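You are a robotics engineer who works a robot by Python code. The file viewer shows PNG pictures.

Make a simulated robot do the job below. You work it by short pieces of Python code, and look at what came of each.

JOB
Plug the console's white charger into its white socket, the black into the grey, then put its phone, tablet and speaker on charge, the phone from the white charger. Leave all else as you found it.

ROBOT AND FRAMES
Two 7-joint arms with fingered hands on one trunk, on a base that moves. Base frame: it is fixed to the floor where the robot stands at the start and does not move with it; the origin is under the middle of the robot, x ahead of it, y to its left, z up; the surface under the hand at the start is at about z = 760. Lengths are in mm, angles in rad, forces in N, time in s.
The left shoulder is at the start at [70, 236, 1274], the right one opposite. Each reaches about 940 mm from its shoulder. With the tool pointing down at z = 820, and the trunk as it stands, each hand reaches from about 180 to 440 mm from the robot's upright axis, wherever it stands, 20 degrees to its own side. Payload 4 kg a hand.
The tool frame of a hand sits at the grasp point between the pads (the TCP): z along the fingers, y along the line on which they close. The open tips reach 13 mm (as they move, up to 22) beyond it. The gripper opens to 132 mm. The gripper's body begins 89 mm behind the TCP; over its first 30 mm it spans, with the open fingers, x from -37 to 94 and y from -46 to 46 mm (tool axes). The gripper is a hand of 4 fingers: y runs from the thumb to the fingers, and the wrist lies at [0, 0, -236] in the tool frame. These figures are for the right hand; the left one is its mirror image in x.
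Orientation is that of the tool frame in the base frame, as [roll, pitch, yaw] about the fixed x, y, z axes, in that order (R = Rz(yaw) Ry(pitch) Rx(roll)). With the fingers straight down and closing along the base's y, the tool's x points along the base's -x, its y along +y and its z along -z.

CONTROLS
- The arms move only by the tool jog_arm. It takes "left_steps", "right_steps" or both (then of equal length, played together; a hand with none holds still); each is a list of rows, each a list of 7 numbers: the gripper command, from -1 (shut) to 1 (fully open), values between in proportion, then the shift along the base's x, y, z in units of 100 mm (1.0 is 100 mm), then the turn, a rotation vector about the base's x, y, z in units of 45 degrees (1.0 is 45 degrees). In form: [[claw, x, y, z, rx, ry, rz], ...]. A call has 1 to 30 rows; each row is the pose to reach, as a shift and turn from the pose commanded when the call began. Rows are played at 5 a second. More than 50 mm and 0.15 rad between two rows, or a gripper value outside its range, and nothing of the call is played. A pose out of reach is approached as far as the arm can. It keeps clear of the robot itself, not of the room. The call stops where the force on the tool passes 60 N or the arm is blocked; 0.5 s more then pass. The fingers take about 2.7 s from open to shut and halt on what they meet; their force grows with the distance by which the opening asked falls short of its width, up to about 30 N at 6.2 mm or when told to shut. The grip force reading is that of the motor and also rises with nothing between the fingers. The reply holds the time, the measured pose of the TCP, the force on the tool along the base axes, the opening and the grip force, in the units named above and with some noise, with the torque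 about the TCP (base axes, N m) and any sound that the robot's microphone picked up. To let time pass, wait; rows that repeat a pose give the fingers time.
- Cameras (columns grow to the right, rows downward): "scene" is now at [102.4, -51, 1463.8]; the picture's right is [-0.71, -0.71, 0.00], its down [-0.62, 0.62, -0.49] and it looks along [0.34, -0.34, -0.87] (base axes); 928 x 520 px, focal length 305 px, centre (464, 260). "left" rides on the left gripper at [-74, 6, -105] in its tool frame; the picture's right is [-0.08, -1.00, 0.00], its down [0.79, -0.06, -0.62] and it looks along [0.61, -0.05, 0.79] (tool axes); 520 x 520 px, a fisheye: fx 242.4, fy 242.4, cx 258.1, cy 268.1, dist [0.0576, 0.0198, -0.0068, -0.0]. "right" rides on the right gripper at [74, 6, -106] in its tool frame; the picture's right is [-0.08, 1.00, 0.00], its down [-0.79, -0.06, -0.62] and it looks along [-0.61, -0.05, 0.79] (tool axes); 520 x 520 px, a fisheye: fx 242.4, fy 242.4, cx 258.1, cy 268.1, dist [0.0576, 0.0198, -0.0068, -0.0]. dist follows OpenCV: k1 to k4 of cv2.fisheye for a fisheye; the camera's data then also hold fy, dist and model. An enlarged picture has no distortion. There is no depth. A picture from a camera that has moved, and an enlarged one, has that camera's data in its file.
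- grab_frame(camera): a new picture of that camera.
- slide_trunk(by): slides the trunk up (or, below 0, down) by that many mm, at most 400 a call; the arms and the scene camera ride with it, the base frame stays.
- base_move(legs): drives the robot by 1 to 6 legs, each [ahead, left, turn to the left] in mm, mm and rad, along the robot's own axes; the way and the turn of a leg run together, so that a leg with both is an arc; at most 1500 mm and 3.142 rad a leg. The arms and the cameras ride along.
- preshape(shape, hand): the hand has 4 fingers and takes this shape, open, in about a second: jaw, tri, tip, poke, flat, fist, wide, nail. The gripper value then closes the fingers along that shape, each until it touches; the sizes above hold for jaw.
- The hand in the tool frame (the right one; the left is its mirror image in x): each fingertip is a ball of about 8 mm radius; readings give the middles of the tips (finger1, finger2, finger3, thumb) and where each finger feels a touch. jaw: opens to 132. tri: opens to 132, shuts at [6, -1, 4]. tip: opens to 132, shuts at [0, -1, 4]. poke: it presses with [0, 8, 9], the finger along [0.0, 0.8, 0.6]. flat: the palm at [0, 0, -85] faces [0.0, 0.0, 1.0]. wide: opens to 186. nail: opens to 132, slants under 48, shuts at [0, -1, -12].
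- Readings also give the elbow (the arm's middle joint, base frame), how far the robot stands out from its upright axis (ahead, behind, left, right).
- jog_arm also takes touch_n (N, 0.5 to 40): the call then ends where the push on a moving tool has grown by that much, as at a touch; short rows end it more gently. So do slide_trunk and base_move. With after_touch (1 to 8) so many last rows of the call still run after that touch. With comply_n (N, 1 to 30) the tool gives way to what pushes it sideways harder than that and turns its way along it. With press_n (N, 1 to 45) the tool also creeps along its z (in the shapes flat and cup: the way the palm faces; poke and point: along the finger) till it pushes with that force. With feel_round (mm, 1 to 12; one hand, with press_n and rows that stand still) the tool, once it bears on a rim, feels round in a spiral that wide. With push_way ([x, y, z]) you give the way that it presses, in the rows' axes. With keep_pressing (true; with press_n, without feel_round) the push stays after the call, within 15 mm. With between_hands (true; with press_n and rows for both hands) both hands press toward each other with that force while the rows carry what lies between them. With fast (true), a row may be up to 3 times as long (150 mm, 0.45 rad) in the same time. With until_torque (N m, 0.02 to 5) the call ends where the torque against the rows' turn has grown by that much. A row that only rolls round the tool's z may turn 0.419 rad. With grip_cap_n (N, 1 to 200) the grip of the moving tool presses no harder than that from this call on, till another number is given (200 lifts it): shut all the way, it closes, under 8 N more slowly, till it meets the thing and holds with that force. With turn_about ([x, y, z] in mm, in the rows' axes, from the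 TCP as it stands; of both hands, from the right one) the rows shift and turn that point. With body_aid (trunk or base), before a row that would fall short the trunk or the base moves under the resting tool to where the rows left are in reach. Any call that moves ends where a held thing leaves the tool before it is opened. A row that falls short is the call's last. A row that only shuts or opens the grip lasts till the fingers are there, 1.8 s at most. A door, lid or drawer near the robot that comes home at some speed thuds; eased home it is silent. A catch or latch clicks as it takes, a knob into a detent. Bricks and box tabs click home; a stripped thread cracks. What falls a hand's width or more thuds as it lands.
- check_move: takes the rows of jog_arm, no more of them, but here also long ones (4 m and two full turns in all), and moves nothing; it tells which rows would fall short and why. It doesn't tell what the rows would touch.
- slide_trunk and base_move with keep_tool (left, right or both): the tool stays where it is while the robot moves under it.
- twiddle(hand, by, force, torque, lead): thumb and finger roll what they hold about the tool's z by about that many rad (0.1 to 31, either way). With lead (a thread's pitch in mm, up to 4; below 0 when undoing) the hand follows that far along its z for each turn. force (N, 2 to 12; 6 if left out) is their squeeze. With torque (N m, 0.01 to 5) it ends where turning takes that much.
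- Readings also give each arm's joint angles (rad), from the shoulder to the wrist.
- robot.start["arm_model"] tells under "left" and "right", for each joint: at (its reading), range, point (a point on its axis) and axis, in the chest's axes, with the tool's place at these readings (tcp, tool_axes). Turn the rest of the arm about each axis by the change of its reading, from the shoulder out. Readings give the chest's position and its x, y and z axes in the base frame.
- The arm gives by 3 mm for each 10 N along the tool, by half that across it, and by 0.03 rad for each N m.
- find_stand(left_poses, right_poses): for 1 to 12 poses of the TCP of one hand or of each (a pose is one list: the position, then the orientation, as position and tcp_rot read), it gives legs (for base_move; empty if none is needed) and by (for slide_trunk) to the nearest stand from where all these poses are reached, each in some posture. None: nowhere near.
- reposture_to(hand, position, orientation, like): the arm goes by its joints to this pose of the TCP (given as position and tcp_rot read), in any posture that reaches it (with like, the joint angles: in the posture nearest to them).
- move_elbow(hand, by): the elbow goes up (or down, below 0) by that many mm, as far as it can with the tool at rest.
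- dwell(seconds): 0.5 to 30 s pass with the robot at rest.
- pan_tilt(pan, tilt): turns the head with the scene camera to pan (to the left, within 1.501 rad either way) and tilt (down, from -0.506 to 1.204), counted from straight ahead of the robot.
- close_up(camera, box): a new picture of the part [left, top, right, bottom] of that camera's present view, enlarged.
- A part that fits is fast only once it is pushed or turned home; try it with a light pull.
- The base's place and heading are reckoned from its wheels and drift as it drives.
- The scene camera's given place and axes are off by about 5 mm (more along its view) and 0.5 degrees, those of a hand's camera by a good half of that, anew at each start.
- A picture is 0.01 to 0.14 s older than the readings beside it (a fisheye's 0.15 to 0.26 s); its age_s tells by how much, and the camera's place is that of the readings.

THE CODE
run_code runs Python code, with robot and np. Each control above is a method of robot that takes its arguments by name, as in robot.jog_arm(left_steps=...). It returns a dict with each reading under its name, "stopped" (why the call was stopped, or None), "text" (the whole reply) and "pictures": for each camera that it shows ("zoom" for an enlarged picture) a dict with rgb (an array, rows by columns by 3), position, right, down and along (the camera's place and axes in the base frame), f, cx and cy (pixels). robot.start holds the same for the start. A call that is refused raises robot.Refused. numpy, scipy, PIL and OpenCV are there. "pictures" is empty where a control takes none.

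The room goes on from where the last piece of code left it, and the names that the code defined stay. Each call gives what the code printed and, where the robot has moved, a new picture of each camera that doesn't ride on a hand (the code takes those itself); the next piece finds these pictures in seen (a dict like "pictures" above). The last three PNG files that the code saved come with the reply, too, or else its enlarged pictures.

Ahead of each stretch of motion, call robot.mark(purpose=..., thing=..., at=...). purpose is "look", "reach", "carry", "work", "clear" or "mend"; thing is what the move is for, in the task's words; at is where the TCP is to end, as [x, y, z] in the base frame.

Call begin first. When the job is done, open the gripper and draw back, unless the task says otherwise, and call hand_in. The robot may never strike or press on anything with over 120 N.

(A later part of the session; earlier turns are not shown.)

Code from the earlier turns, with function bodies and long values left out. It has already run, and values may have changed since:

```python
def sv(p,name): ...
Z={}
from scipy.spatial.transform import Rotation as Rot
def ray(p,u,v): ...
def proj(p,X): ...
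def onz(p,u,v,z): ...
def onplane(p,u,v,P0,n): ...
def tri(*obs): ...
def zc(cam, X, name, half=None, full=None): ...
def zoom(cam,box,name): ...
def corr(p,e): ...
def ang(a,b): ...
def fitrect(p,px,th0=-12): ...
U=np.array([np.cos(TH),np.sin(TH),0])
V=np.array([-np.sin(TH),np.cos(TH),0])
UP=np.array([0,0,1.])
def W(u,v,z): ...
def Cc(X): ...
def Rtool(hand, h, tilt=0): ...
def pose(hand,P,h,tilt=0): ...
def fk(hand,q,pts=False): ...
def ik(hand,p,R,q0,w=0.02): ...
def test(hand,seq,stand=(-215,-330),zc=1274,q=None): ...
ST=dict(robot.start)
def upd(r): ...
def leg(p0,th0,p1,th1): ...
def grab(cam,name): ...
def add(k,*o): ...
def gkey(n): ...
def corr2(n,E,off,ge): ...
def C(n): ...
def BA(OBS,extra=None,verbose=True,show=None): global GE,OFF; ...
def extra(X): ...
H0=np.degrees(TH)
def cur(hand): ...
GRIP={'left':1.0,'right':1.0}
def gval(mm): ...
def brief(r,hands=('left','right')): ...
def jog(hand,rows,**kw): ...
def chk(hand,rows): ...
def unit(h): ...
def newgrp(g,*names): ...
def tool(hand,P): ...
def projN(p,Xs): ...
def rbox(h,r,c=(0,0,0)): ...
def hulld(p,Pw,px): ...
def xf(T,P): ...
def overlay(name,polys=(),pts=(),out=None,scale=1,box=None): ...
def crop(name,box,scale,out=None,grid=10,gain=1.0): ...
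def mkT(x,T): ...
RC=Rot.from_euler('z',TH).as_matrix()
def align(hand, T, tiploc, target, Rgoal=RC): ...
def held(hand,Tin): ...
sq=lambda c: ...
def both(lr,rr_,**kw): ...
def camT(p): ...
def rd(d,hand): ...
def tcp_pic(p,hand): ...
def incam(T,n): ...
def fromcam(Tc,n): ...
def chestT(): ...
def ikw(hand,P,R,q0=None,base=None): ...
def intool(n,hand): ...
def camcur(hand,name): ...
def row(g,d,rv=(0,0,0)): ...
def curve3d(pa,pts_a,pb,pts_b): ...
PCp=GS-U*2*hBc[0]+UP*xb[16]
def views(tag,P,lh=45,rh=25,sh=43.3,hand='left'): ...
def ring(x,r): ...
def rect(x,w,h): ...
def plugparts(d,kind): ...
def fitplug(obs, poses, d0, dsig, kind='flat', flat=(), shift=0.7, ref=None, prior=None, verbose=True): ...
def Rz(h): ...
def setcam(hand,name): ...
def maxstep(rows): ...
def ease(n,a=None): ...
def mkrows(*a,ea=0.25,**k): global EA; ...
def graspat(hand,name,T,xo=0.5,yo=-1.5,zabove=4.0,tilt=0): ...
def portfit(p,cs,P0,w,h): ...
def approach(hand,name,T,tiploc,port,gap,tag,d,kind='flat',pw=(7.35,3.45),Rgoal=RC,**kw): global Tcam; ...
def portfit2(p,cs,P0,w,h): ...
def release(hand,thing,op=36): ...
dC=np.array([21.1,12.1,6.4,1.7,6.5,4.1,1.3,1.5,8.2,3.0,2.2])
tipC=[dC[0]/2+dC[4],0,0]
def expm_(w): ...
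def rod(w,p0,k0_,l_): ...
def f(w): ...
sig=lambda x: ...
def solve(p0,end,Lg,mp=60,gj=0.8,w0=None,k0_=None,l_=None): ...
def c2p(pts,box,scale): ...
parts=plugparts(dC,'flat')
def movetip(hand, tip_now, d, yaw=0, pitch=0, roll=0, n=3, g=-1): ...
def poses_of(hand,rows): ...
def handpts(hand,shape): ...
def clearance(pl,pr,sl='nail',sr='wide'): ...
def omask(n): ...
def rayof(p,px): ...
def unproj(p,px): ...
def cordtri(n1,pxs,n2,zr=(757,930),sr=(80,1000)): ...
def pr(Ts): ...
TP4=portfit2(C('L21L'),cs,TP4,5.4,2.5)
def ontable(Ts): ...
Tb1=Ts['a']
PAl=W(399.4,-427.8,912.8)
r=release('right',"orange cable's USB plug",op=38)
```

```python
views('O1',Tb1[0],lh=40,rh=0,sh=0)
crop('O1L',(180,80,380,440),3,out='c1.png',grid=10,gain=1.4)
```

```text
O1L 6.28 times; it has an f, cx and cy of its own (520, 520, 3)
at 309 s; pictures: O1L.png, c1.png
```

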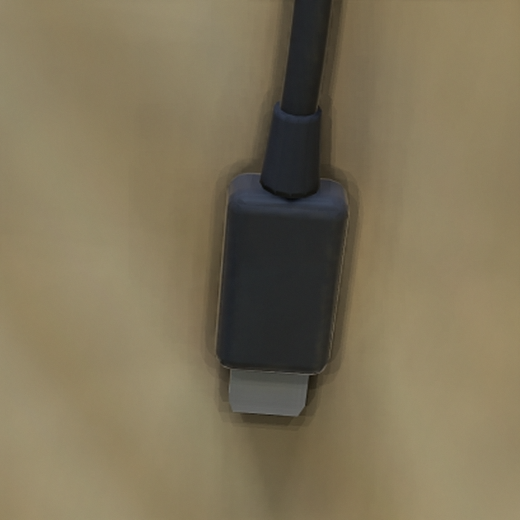

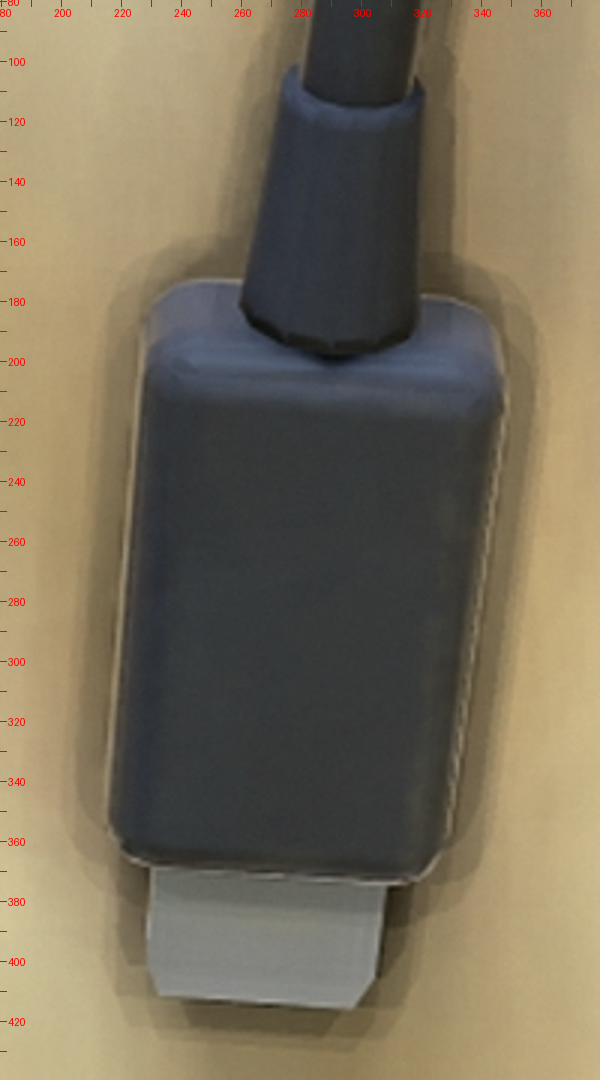

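```python
bL=(180,80)
oL={'B':c2p([(235,279),(190,281),(160,295),(145,335),(126,580),(108,815),(118,852),(145,866),(280,876),(405,884),(432,872),(450,830),(482,600),(509,390),(498,330),(470,302),(432,295)],bL,3),
    'M':c2p([(150,885),(147,955),(158,995),(255,1002),(354,1009),(376,975),(385,900)],bL,3),
    'S':c2p([(284,80),(262,190),(240,295),(425,100),(422,200),(420,300)],bL,3)}
Ts,d_=fitplug({'O1L':('a',oL)},{'a':Tb1},dC,[.01]*11,ref='O1L',prior=ontable)
Tb1=Ts['a']
PG,RG=graspat('left','O1L',Tb1,xo=3.0,yo=-2.3,zabove=4.0)
p,_=cur('left')
lr=mkrows('left',PG,RG,via=[p*0.15+PG*0.85+UP*10],g=gval(24),n=16,gspan=(0,0.35))
PRw=W(330,-690,915)
rr=mkrows('right',PRw,Rtool('right',H0),via=[W(340,-450,952),W(330,-560,945)],n=16,g=0.3)
print(maxstep(lr),maxstep(rr)); t=robot.check_move(left_steps=lr,right_steps=rr)['text']; print(t)
if t.startswith('every') and abs(Rot.from_matrix(RC.T@Tb1[1]).as_euler('xyz',degrees=True)[0])<6:
    robot.mark(purpose='reach',thing="black cable's second plug",at=list(map(float,PG)))
    r=both(lr,rr)
    g=GRIP['left']
    r=jog('left',[row(g,-UP*1.5)]*5,press_n=3)
    views('O2',Tb1[0],lh=45,rh=0,sh=0)
```

```text
dims [21.1 12.1  6.4  1.7  6.5  4.1  1.3  1.5  8.2  3.   2.2]
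shifts {('left', 'gO1'): [-0.0, -0.0, 0.0]}
{'O1LB': [0.3, -0.7, -0.1, -0.0, -0.4, 0.2, 0.5, -0.8, -1.0, -0.2, -0.0, 0.6, 1.0, 0.7, 0.1, -0.4, -0.4], 'O1LM': [1.1, 0.5, 1.5, -1.4, 1.3, 0.5, 0.3], 'O1LS': [0.8, 0.7, 1.0, 0.6, 0.1, -0.0]}
a [  56.6 -254.4  760.3] rpy [  -1.5   -2.1 -124.4] tip [  47.  -268.5  760.9] sd [0.1 0.1 0.3] [1.  1.  0.2]
(np.float64(2.9977365069595274), 0.0001536691424182381) (np.float64(25.62960795717923), 0.004319168942971916)
every row is in reach
left fingertips at the last pose, as now bent (base frame): [[286.0, -268.0, 771.0], [289.0, -304.0, 754.0], [253.0, -300.0, 771.0], [393.0, -413.0, 756.0]]
right fingertips at the last pose, as now bent (base frame): [[515.0, -742.0, 928.0], [523.0, -820.0, 926.0], [560.0, -751.0, 928.0], [511.0, -875.0, 927.0]]
t 312.9 stopped: None
left pos [ 340.5 -357.2  760.1] uvz [  55.9 -249.1  760.1] rot [3.139, -0.001, -2.377] F(uvz) [-0.   0.1  0.1] T [-0.02, -0.05, 0.01] open 23.9 gf 0.0 
  q [1.367, 0.487, -2.222, 2.264, -1.063, -0.602, -0.393] tips [[-23.5, 102.4, -12.2], [-0.1, 20.2, -11.3], [22.7, 101.7, -11.8], [0.0, -21.7, -13.2]]
right pos [ 517.8 -845.1  914.1] uvz [ 330.  -690.   914.1] rot [3.135, -0.005, 2.941] F(uvz) [-0.7 -0.1 -0.2] T [-0.02, 0.02, -0.02] open 82.1 gf 0.0 
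  q [1.806, 0.663, -2.105, 1.553, -1.185, 0.195, 0.77] tips [[23.1, 102.3, -12.3], [0.2, 49.9, 5.0], [-22.8, 101.6, -12.1], [0.0, -51.7, 2.6]]
  base [51.1, -415.1, -0.31] chest [54.2, -416.6, 1274.8]
   left joints allow a turn about the tool's z of : [2.618, -3.491]
   right joints allow a turn about the tool's z of : [2.269, -3.84]
t 314.1 stopped: None
left pos [ 340.5 -357.5  755.9] uvz [  55.9 -249.4  755.9] rot [3.141, -0.001, -2.377] F(uvz) [0.4 1.  5. ] T [0.02, -0.02, 0.02] open 24.3 gf 0.1 
  q [1.358, 0.489, -2.224, 2.255, -1.054, -0.607, -0.405] tips [[-23.5, 102.4, -12.2], [-0.1, 20.2, -11.3], [22.7, 101.7, -11.8], [-0.5, -20.9, -13.0]]
  base [51.1, -415.1, -0.31] chest [54.0, -416.5, 1274.8]
   left_mean force : [0.25, 0.35, 2.48]
   left_touch : [None, [-1.3, 17.3, -4.3], None, [0.5, -21.5, -4.2]]
   right_mean force : [0.13, -0.09, -0.19]
   left joints allow a turn about the tool's z of : [2.618, -3.491]
O2L 5.66 times; it has an f, cx and cy of its own (520, 520, 3)
at 314 s; pictures: scene, O2L.png
```

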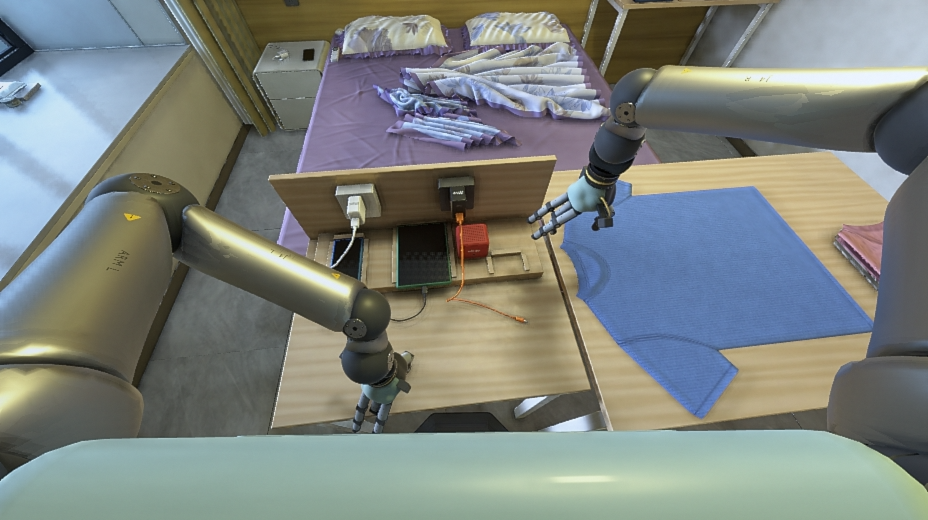

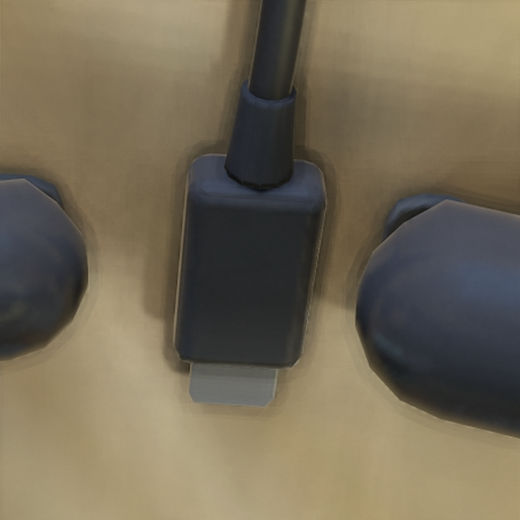

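```python
r=jog('left',[row(-1,[0,0,0])]*4,grip_cap_n=5,press_n=3.5)
r=jog('left',[row(-1,[0,0,0])]*3,grip_cap_n=11,press_n=4)
ok=8<ST['left_grasp_force']<14 and 3<ST['left_opening']<11.5
if ok:
    robot.mark(purpose='carry',thing="black cable's second plug",at=list(map(float,W(368,-428,941))))
    r=jog('left',[row(-1,UP*z) for z in(4,10,17,25,25)])
p,R=cur('left')
views('O3',p+R[:,0]*2.7-R[:,2]*1,lh=45,rh=0,sh=0)
crop('O3L',(170,40,390,440),3,out='c1.png',grid=10,gain=1.5)
```

```text
t 315.4 stopped: None
left pos [ 340.7 -357.7  755.4] uvz [  56.2 -249.6  755.4] rot [3.141, -0.003, -2.377] F(uvz) [0.9 0.2 1.2] T [-0.03, 0.01, -0.02] open 10.1 gf 5.3 
  q [1.356, 0.489, -2.224, 2.253, -1.054, -0.607, -0.405] tips [[-22.9, 97.4, -9.1], [-0.2, 10.6, -12.1], [23.4, 99.8, -9.3], [0.2, -14.5, -13.6]]
  base [51.1, -415.1, -0.31] chest [54.1, -416.5, 1274.7]
   left_mean force : [0.53, -0.1, 3.85]
   left_touch : [None, [0.1, 4.6, -10.8], None, [0.2, -9.6, -8.7]]
   right_mean force : [0.0, 0.02, 0.2]
   left joints allow a turn about the tool's z of : [2.618, -3.491]
t 316.5 stopped: None
left pos [ 340.3 -357.4  755.4] uvz [  55.7 -249.4  755.4] rot [3.14, -0.004, -2.375] F(uvz) [-0.7 -0.8  5.4] T [0.04, 0.02, 0.07] open 8.4 gf 11.2 
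  q [1.356, 0.489, -2.224, 2.253, -1.054, -0.606, -0.403] tips [[-22.7, 90.1, -2.1], [-0.6, 9.3, -11.9], [24.1, 83.1, 2.1], [0.3, -15.3, -12.5]]
  base [51.0, -415.1, -0.31] chest [53.7, -416.7, 1274.8]
   left_mean force : [-0.1, -0.26, 4.3]
   left_touch : [[-26.5, 81.9, -4.9], [1.0, 4.6, -8.1], None, [0.0, -7.6, -9.7]]
   right_mean force : [0.09, 0.21, -0.08]
   left joints allow a turn about the tool's z of : [2.618, -3.491]
t 317.7 stopped: None
left pos [ 340.1 -356.3  780.9] uvz [  55.3 -248.3  780.9] rot [3.141, -0.003, -2.375] F(uvz) [-0.  -0.8 -0.2] T [-0.02, -0.01, 0.0] open 6.3 gf 10.7 
  q [1.405, 0.49, -2.199, 2.321, -1.108, -0.578, -0.332] tips [[-23.0, 88.3, -1.5], [0.8, 9.3, -10.9], [22.7, 81.9, 2.9], [-0.3, -14.1, -12.5]]
  base [51.1, -415.1, -0.31] chest [54.1, -416.6, 1274.8]
   left_touch : [None, [-0.1, 3.6, -8.2], None, [0.6, -7.3, -9.0]]
   left joints allow a turn about the tool's z of : [2.793, -3.316]
O3L 5.66 times; it has an f, cx and cy of its own (520, 520, 3)
at 318 s; pictures: scene, O3L.png, c1.png
```

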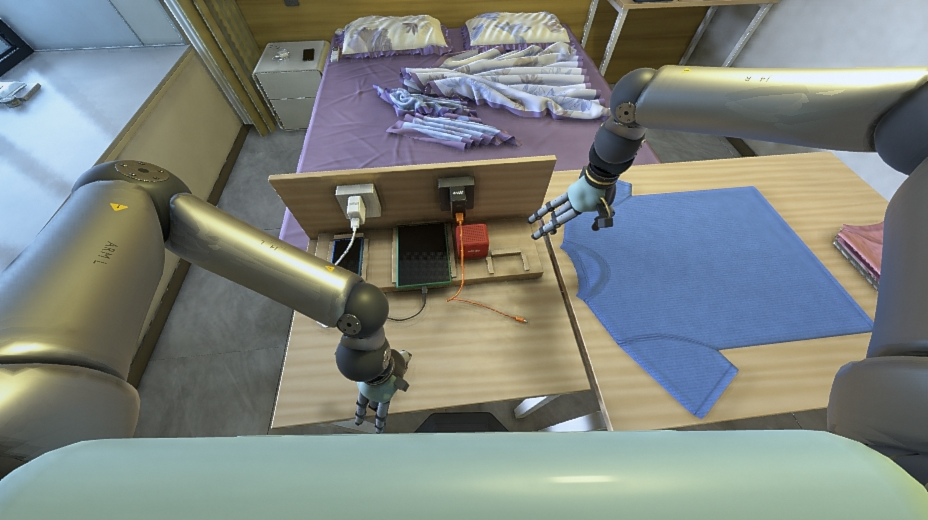

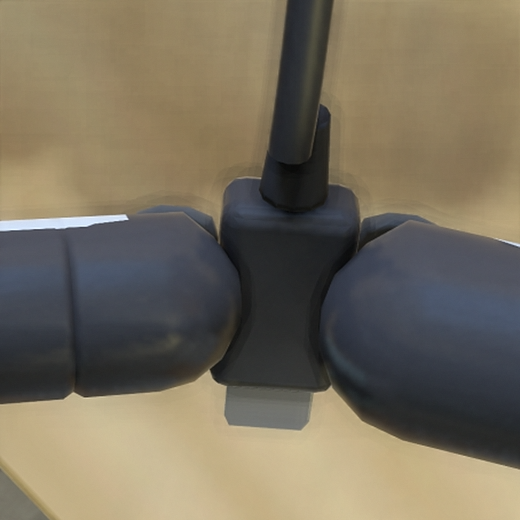

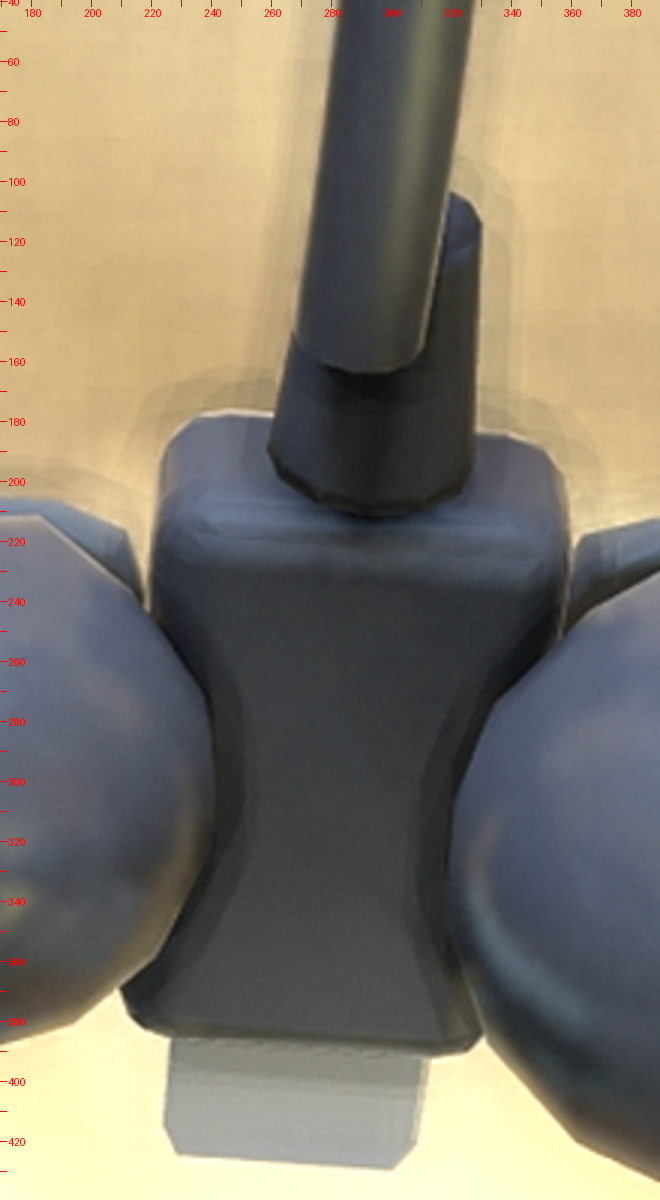

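```python
bL=(170,40)
oL={'B':c2p([(255,412),(205,411),(175,430),(160,475),(150,600),(490,433),(530,441),(560,475),(571,550),(565,620),(121,990),(133,1020),(165,1038),(300,1047),(445,1056),(475,1046)],bL,3),
    'M':c2p([(169,1050),(163,1120),(177,1154),(285,1162),(392,1170),(416,1145),(427,1075)],bL,3),
    'S':c2p([(290,345),(268,450),(482,225),(479,340),(476,440)],bL,3)}
pp,RR=tcp_pic(Z['O3L'],'left'); FL=np.diag([1,-1,-1])
T0=(pp+RR@[3,-2,-2],RR@FL)
Ts,d_=fitplug({'O3L':('a',oL)},{'a':T0},dC,[.01]*11,ref='O3L')
Tk=Ts['a']; print('in tool',RR.T@(Tk[0]-pp),Rot.from_matrix(FL@RR.T@Tk[1]).as_euler('xyz',degrees=True))
Tcam=incam(Tk,'O3L')
rows=mkrows('left',W(135,-300,812),Rtool('left',H0-25),via=[W(85,-268,792)],n=17,ea=0.2); rows+=[rows[-1]]
print(maxstep(rows)); t=robot.check_move(left_steps=rows)['text']; print(t)
if t.startswith('every') and maxstep(rows)[1]<0.15:
    r=jog('left',rows)
    p,R=cur('left')
    views('O4',p+R[:,0]*2.7-R[:,2]*1,lh=45,rh=0,sh=0)
    T2=fromcam(Tcam,'O4L'); overlay('O4L',[xf(T2,parts[k]) for k in parts],scale=2,out='o1.png')
    zoom('scene',[330,200,550,370],'O4S')
```

```text
dims [21.1 12.1  6.4  1.7  6.5  4.1  1.3  1.5  8.2  3.   2.2]
shifts {('left', 'gO3'): [-0.0, 0.0, -0.0]}
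{'O3LB': [0.1, 0.4, 0.6, 0.3, -0.1, -0.6, -1.0, -1.2, -0.3, 1.4, -0.4, -0.6, -0.1, -0.6, -0.7, -0.8], 'O3LM': [0.1, 0.4, 1.4, -0.4, 1.4, 0.4, 0.6], 'O3LS': [0.9, 0.4, 0.6, 0.6, 0.5]}
a [  54.8 -253.3  783.8] rpy [   0.3   -0.9 -124.4] tip [  45.2 -267.4  784.1] sd [0.2 0.3 0.5] [0.7 0.9 0.1]
in tool [ 2.8 -1.8 -3. ] [ 0.2 -0.8 -0.1]
(np.float64(7.350683632421355), 0.12727767539825727)
every row is in reach
left fingertips at the last pose, as now bent (base frame): [[336.0, -481.0, 812.0], [402.0, -433.0, 822.0], [377.0, -504.0, 808.0], [416.0, -413.0, 824.0]]
t 321.4 stopped: None
left pos [ 405.8 -424.1  811.3] uvz [ 133.6 -301.1  811.3] rot [-3.142, 0.008, -0.647] F(uvz) [-0.4  0.   0.4] T [-0.01, -0.03, 0.01] open 6.4 gf 11.5 
  q [1.464, 0.436, -2.007, 2.136, -1.208, -0.332, 1.321] tips [[-23.0, 88.3, -1.5], [0.8, 9.3, -10.9], [22.7, 81.9, 2.9], [-0.3, -14.1, -12.5]]
  base [51.1, -415.1, -0.31] chest [54.0, -416.3, 1275.5]
   left_touch : [None, [-0.4, 3.8, -8.0], None, [-0.3, -7.6, -8.5]]
   left joints allow a turn about the tool's z of : [4.363, -1.745]
O4L 5.66 times; it has an f, cx and cy of its own (520, 520, 3)
O4S 3.06 times; it has an f, cx and cy of its own (520, 928, 3)
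at 321 s; pictures: scene, O4L.png, o1.png, O4S.png
```

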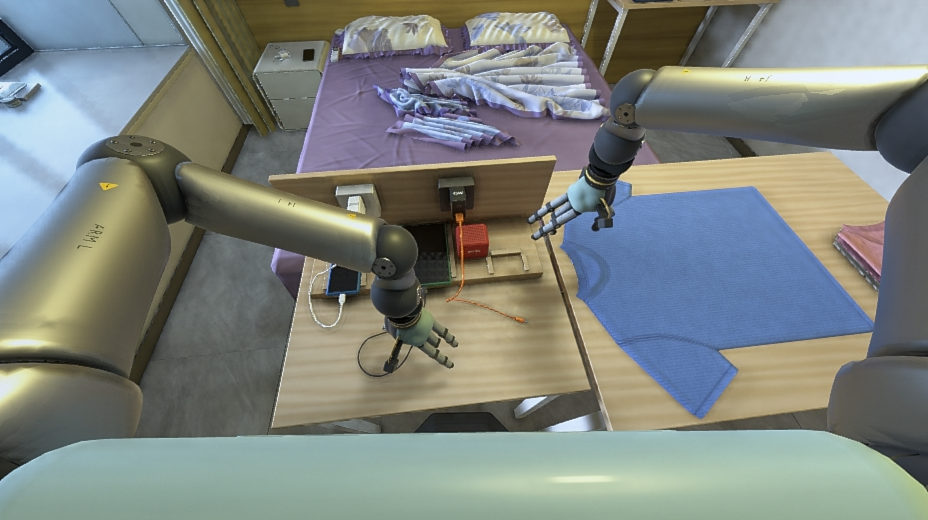

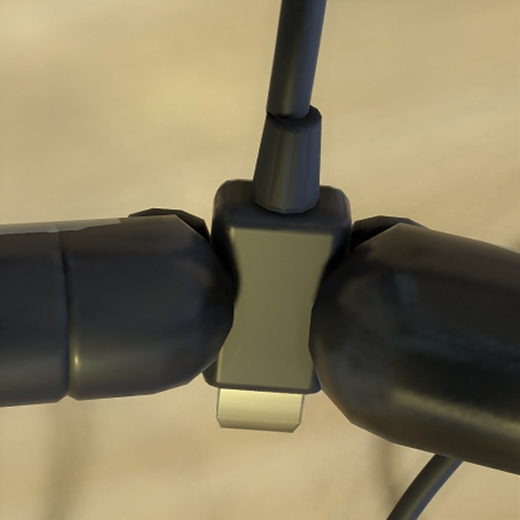

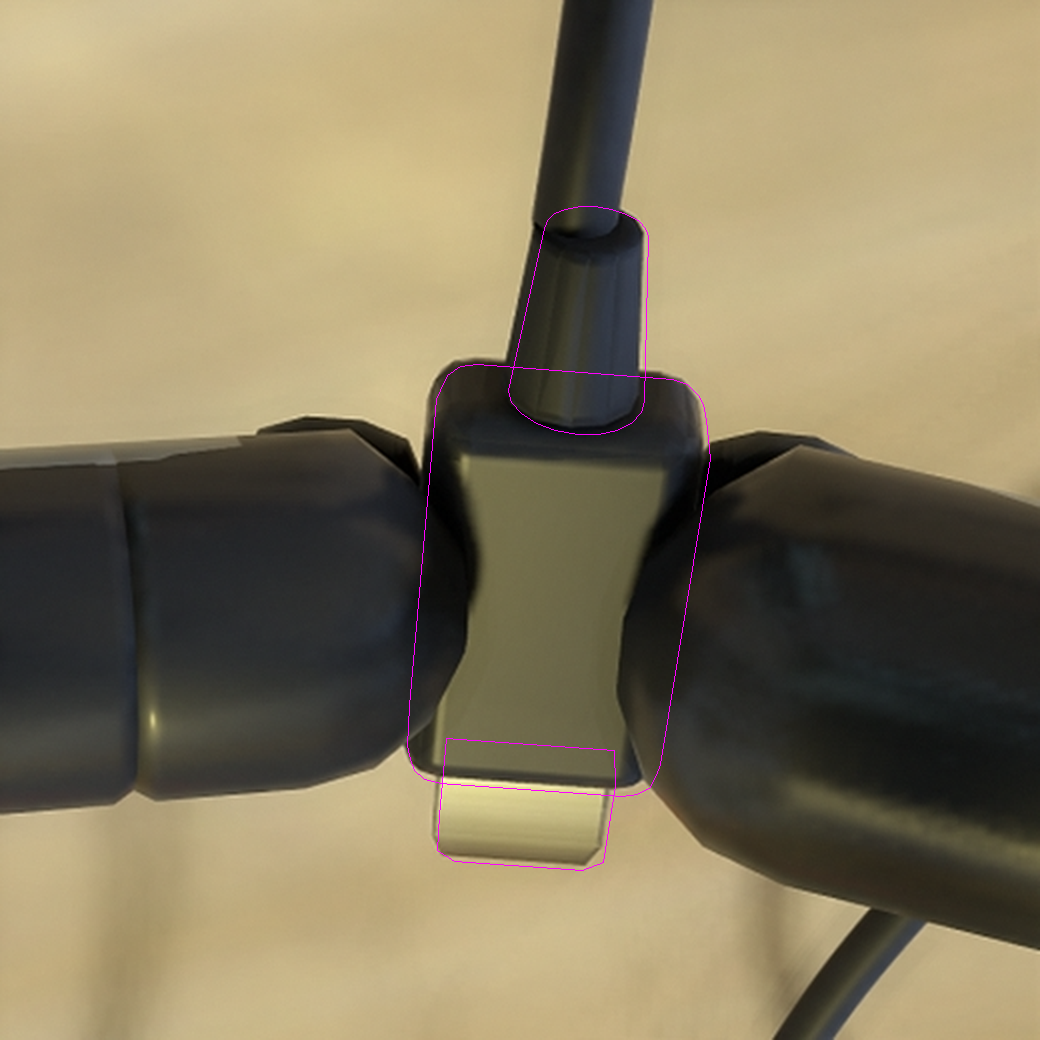

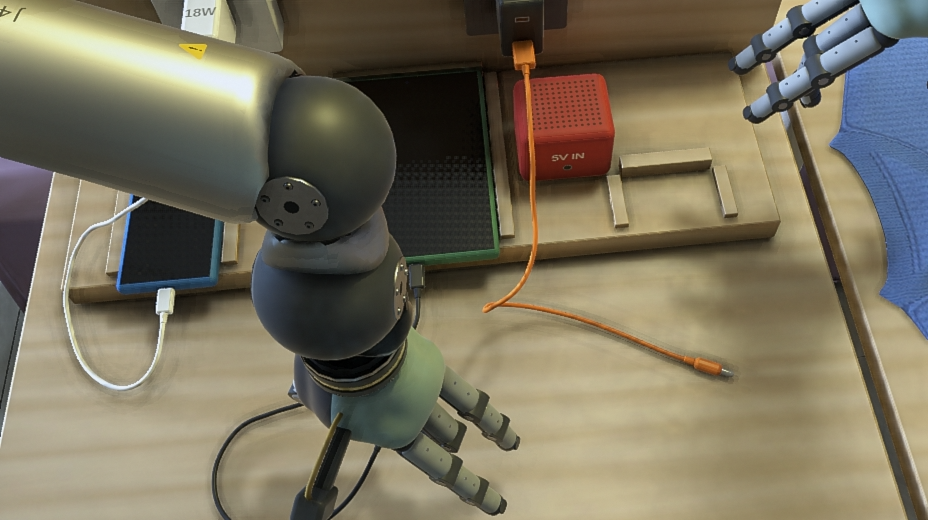

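```python
setcam('left','O4L')
P,R=align('left',T2,tipC,PCp-U*10); print(Cc(P),Rot.from_matrix(RC.T@R).as_euler('xyz',degrees=True))
rows=mkrows('left',P,R,via=[W(160,-305,872),W(225,-345,925),W(310,-412,942)],n=20,rspan=(0,0.6)); rows+=[rows[-1]]
print(maxstep(rows)); t=robot.check_move(left_steps=rows)['text']; print(t)
print(clearance(poses_of('left',rows),[cur('right')]*len(rows)))
if t.startswith('every') and maxstep(rows)[1]<0.15:
    r=jog('left',rows)
    views('O5',PCp-U*13,lh=45,rh=25,sh=0)
    T2=fromcam(Tcam,'O5L'); print('tip',Cc(xf(T2,tipC)),Rot.from_matrix(RC.T@T2[1]).as_euler('xyz',degrees=True))
    overlay('O5L',[xf(T2,parts[k]) for k in parts]+[[PCp+V*a*5.4+UP*b*2.5 for a in(1,-1) for b in(1,-1)]],scale=2,out='o1.png')
    zoom('scene',[350,190,550,370],'O5S')
```

```text
[ 369.6 -429.6  938.2] [179.8   0.8   0.1]
(np.float64(23.754109361682534), 0.049205997896976786)
every row is in reach
left fingertips at the last pose, as now bent (base frame): [[571.0, -679.0, 939.0], [609.0, -608.0, 948.0], [617.0, -683.0, 935.0], [614.0, -584.0, 950.0]]
[261. 257. 249. 238. 223. 208. 188. 166. 145. 126. 107.  89.  74.  63.  53.  46.  45.  41.  38.  38.  38.]
t 326.0 stopped: None
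left pos [ 612.3 -598.9  937.7] uvz [ 371.7 -429.6  937.7] rot [3.141, 0.01, -0.207] F(uvz) [-0.1  0.3 -0.4] T [-0.01, 0.0, -0.01] open 5.8 gf 11.2 
  q [1.789, 0.003, -2.053, 1.215, -1.187, 0.375, 1.332] tips [[-23.0, 88.3, -1.5], [-0.3, 8.6, -10.9], [22.7, 81.9, 2.9], [0.7, -14.8, -11.9]]
  base [51.1, -415.1, -0.31] chest [54.9, -417.8, 1274.7]
   left_touch : [None, [0.2, 3.6, -5.2], None, [0.5, -8.0, -6.2]]
   left joints allow a turn about the tool's z of : [4.712, -1.745]
O5L 5.60 times; it has an f, cx and cy of its own (520, 520, 3)
O5R 4.03 times; it has an f, cx and cy of its own (520, 520, 3)
tip [ 388.8 -428.8  941.4] [ 0.2 -0.1 -0.1]
O5S 2.89 times; it has an f, cx and cy of its own (520, 928, 3)
at 326 s; pictures: scene, O5R.png, o1.png, O5S.png
```

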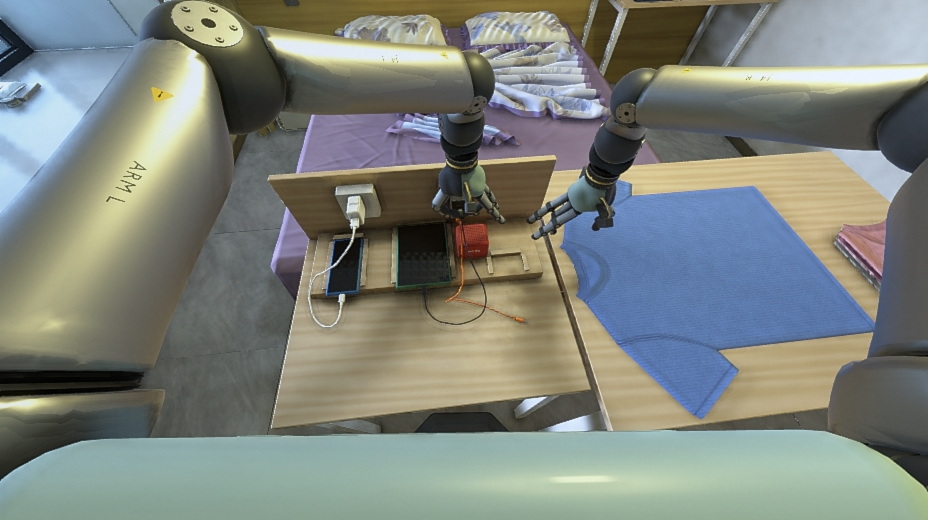

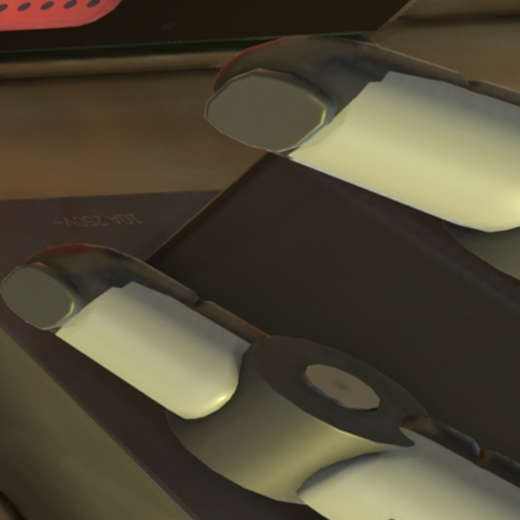

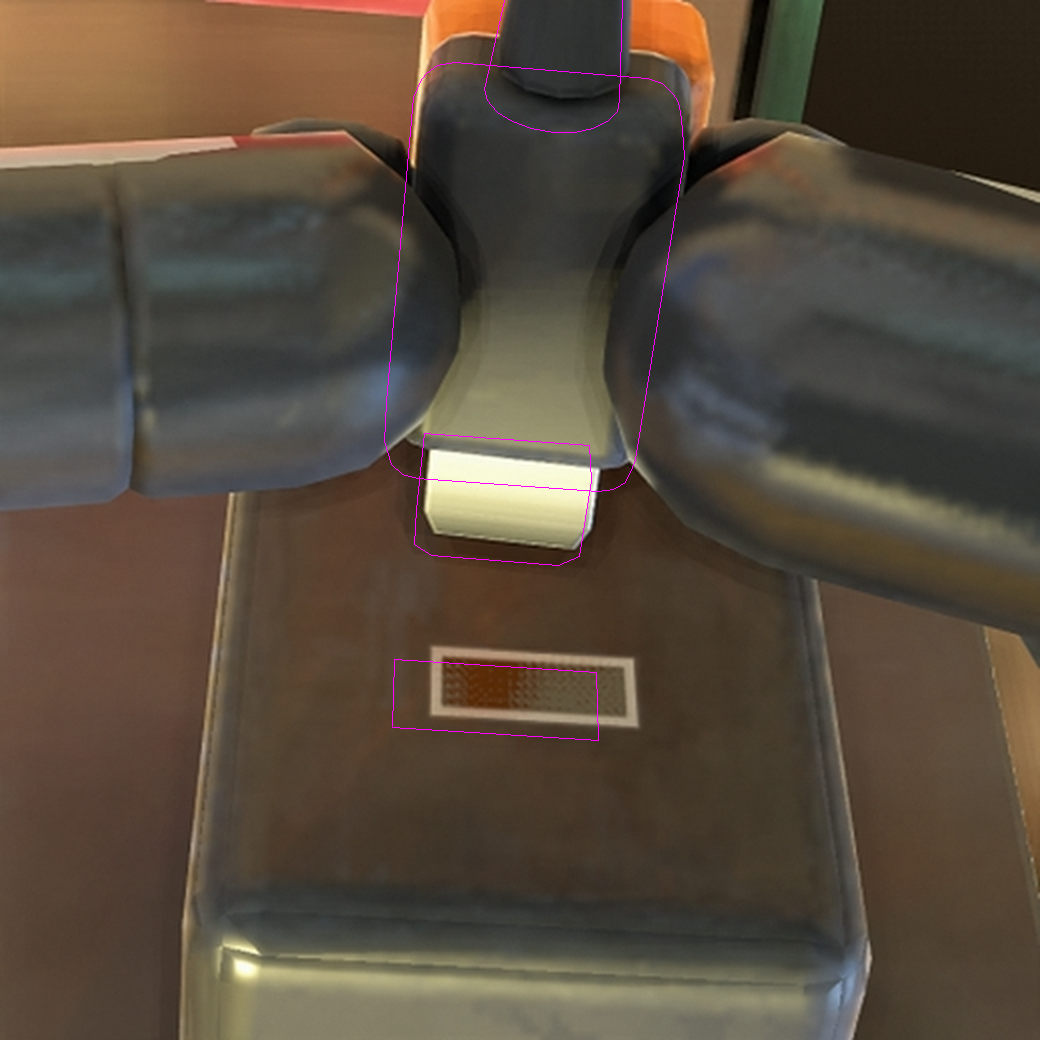

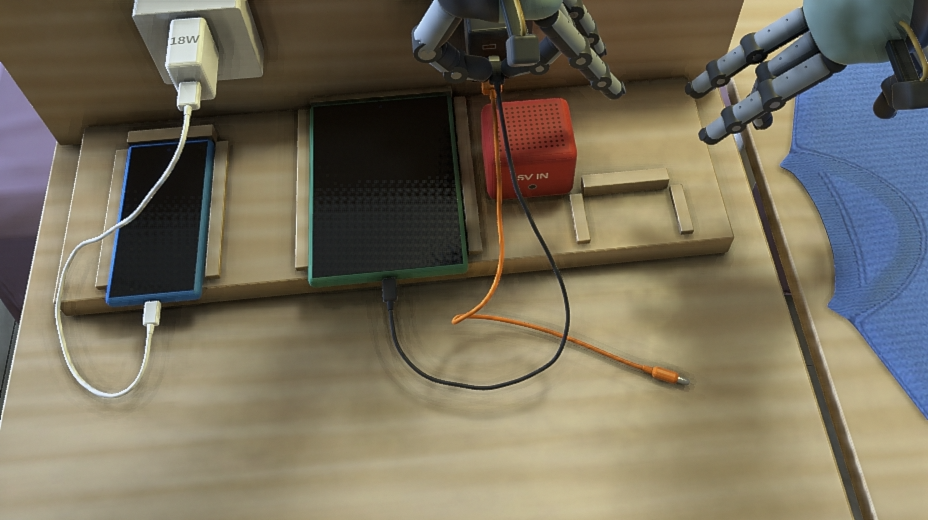

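```python
import inspect
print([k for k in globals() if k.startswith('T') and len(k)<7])
print(dC,tipC,Cc(TP4),Cc(PCp))
print([k for k in Z if k.startswith('O')])
p=Z['O5L']; print(p['rgb'].shape,p['f'])
crop('O5L',(0,0,520,520),2,'a.png',grid=20)
grab('scene','sc'); grab('left','lf')
```

```text
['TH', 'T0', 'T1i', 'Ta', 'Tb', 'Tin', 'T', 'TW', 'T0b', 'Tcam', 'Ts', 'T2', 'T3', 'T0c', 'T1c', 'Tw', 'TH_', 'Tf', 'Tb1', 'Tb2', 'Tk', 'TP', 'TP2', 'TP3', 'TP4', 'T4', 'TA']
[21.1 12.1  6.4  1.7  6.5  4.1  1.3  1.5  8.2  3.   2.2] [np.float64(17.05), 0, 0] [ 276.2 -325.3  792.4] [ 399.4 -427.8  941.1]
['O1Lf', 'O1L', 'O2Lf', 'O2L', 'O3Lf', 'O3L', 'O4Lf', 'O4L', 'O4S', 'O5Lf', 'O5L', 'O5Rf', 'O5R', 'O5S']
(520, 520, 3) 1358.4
at 326 s; pictures: a.png, sc.png, lf.png
```

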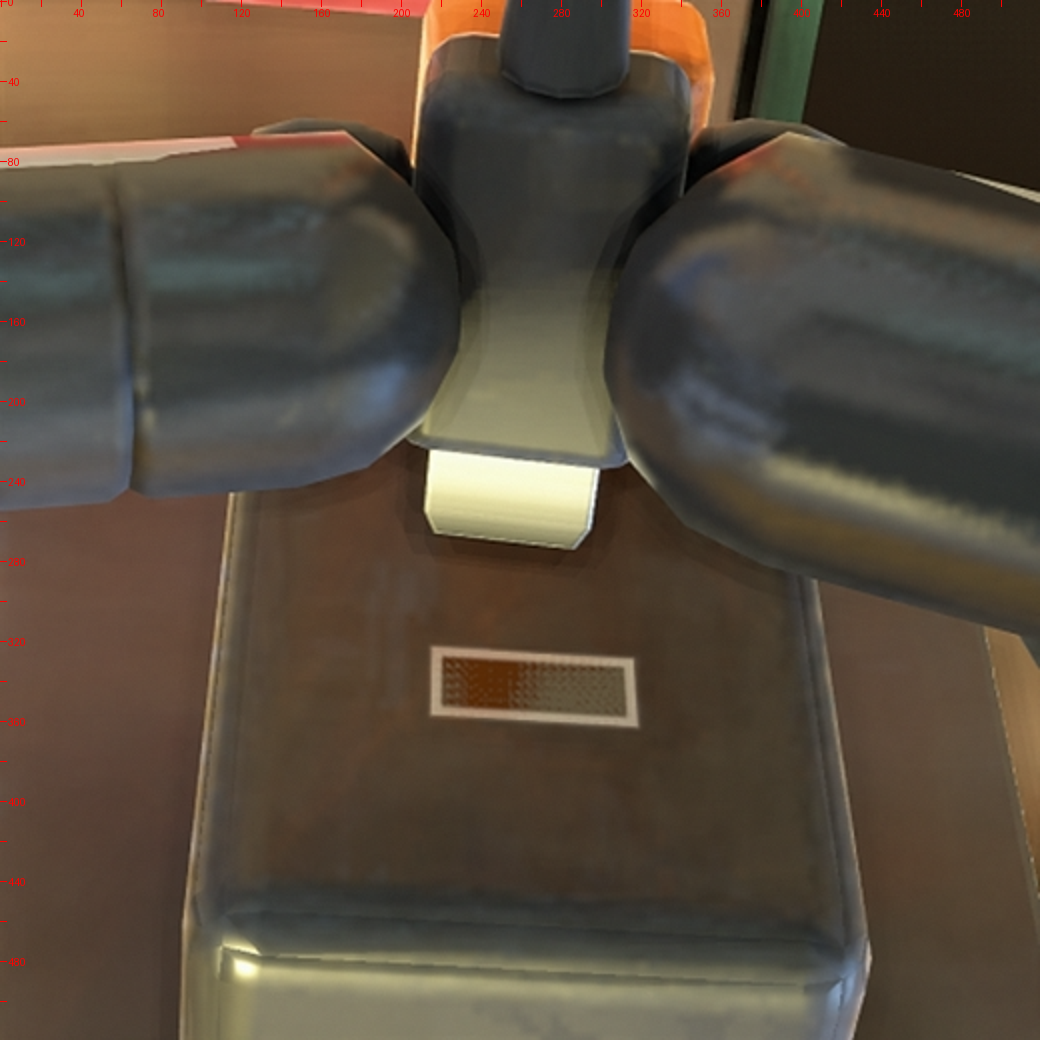

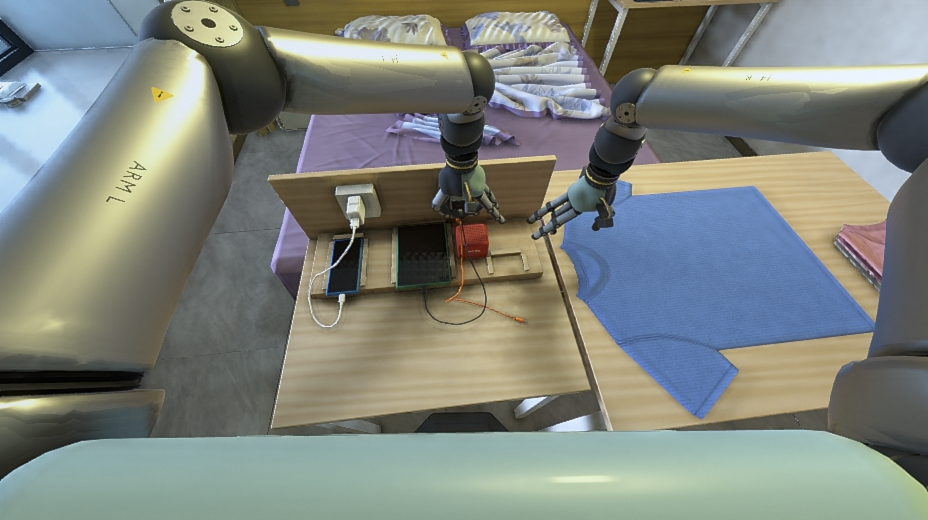

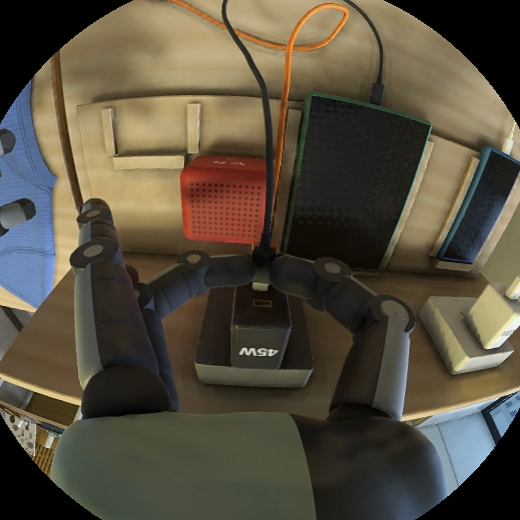

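```python
setcam('left','O5L')
p,R=cur('left'); print(Cc(p))
cp=lambda pts:c2p(pts,(0,0),2)
obs={'O5L':('a',{'B':cp([(495,33),(455,34),(433,50),(420,100),(635,50),(668,58),(688,90),(412,440),(432,449),(515,457),(600,467)]),
 'M':cp([(428,460),(424,510),(435,532),(505,541),(575,549),(594,522),(599,475)]),
 'S':cp([(505,5),(497,65),(630,10),(629,70)])})}
T0_=(p+U*0.5-UP*1,RC)
def prh(Ts):
    T=Ts['a']; return [(T[0][2]-(p[2]-1.0))/3]
Ts_,d_=fitplug(obs,{'a':T0_},dC,[.01]*11,'flat',ref='O5L',prior=prh)
cs={k:cp([v])[0] for k,v in {(-1,-1):(431,646),(1,-1):(635,658),(1,1):(639,728),(-1,1):(430,715)}.items()}
PC5=portfit2(C('O5L'),cs,PCp,5.4,2.5)
pp=plugparts(dC,'flat')
overlay('O5L',[xf(Ts_['a'],pp[k]) for k in pp],[PC5],out='a.png',scale=2)
sv(Z['O5R'],'b.png'); sv(Z['O5S'],'c.png')
```

```text
[ 369.  -430.6  938.5]
dims [21.1 12.1  6.4  1.7  6.5  4.1  1.3  1.5  8.2  3.   2.2]
shifts {('left', 'gO5'): [0.0, -0.0, 0.0]}
{'O5LB': [0.3, -0.8, 0.4, 0.7, -0.0, -0.8, -0.8, -1.5, -0.3, -1.2, -1.3], 'O5LM': [1.6, 1.2, 1.7, -0.2, 1.4, 1.6, 0.9], 'O5LS': [0.2, -0.0, 0.9, 0.9]}
a [ 371.9 -428.3  938.9] rpy [ 4.9 -3.1  0.1] tip [ 389.  -428.2  939.9] sd [0.4 0.1 0.6] [1.2 0.8 0.2]
port [ 397.7 -426.   941.7] [ 0.3 -0.2 -0.1  0.5 -0.2 -0.  -0.1 -0.3 -0.5  0.9  0.2]
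at 326 s; pictures: a.png, b.png, c.png
```

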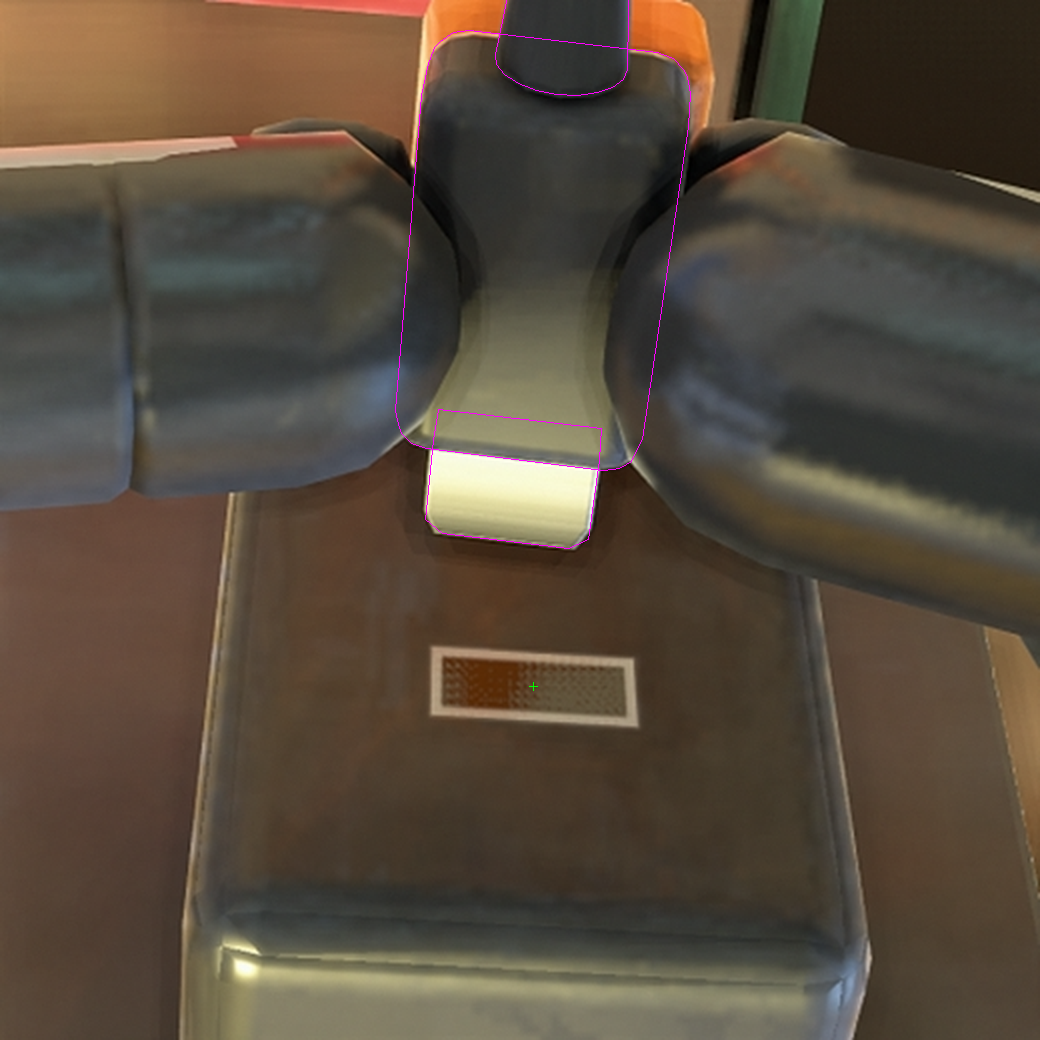

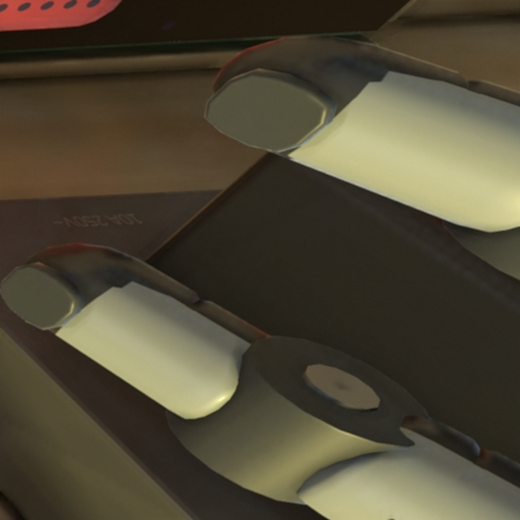

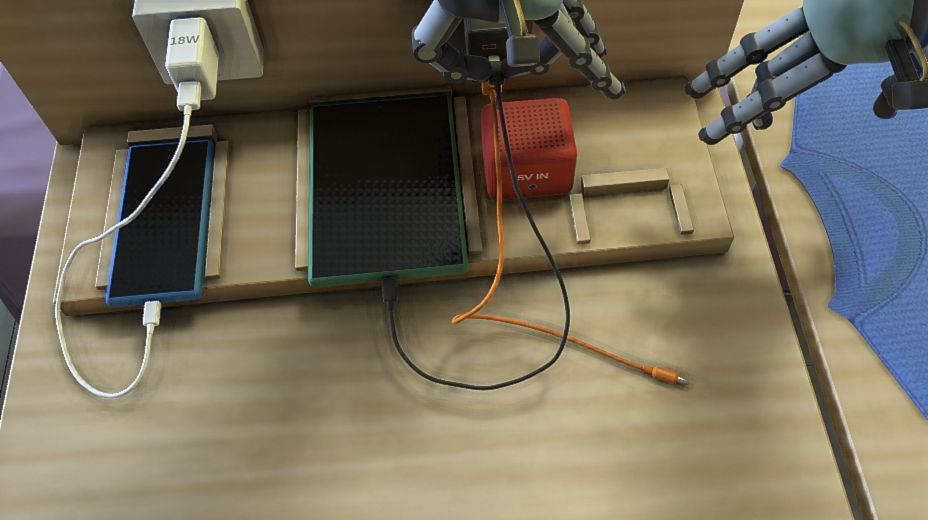

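```python
T5=Ts_['a']; tip5=xf(T5,tipC)
d=PC5-U*3.3-tip5; print(RC.T@d)
robot.mark(purpose='carry',thing="tablet's cable plug to the black charger",at=list(map(float,p+d)))
rows=movetip('left',tip5,d,yaw=0,pitch=2.8,roll=-4.5,n=4)
jog('left',rows+[rows[-1]]*2,touch_n=5)
views('O6',PC5-U*8,lh=45,rh=0,sh=43.3)
crop('O6L',(0,0,520,520),2,'a.png',grid=20); sv(Z['O6S'],'b.png')
```

```text
[5.4 2.3 1.8]
t 327.4 stopped: None
left pos [ 617.  -597.2  939. ] uvz [ 375.9 -427.   939. ] rot [3.063, 0.064, -0.21] F(uvz) [ 0.2 -1.1  0.8] T [0.0, -0.02, 0.03] open 5.8 gf 10.8 
  q [1.773, 0.065, -2.03, 1.203, -1.155, 0.428, 1.278] tips [[-23.0, 88.3, -1.5], [-0.3, 8.6, -10.9], [22.7, 81.9, 2.9], [0.7, -14.8, -11.9]]
  base [51.1, -415.1, -0.31] chest [54.9, -417.7, 1274.7]
   left_mean force : [-0.09, 0.38, -0.22]
   left_touch : [None, [-0.3, 4.2, -4.8], None, [-0.5, -8.4, -5.1]]
   right_mean force : [0.02, -0.45, 0.24]
   left joints allow a turn about the tool's z of : [4.712, -1.92]
O6L 5.63 times; it has an f, cx and cy of its own (520, 520, 3)
O6S 5.98 times; it has an f, cx and cy of its own (520, 928, 3)
at 327 s; pictures: scene, O6S.png, a.png, b.png
```

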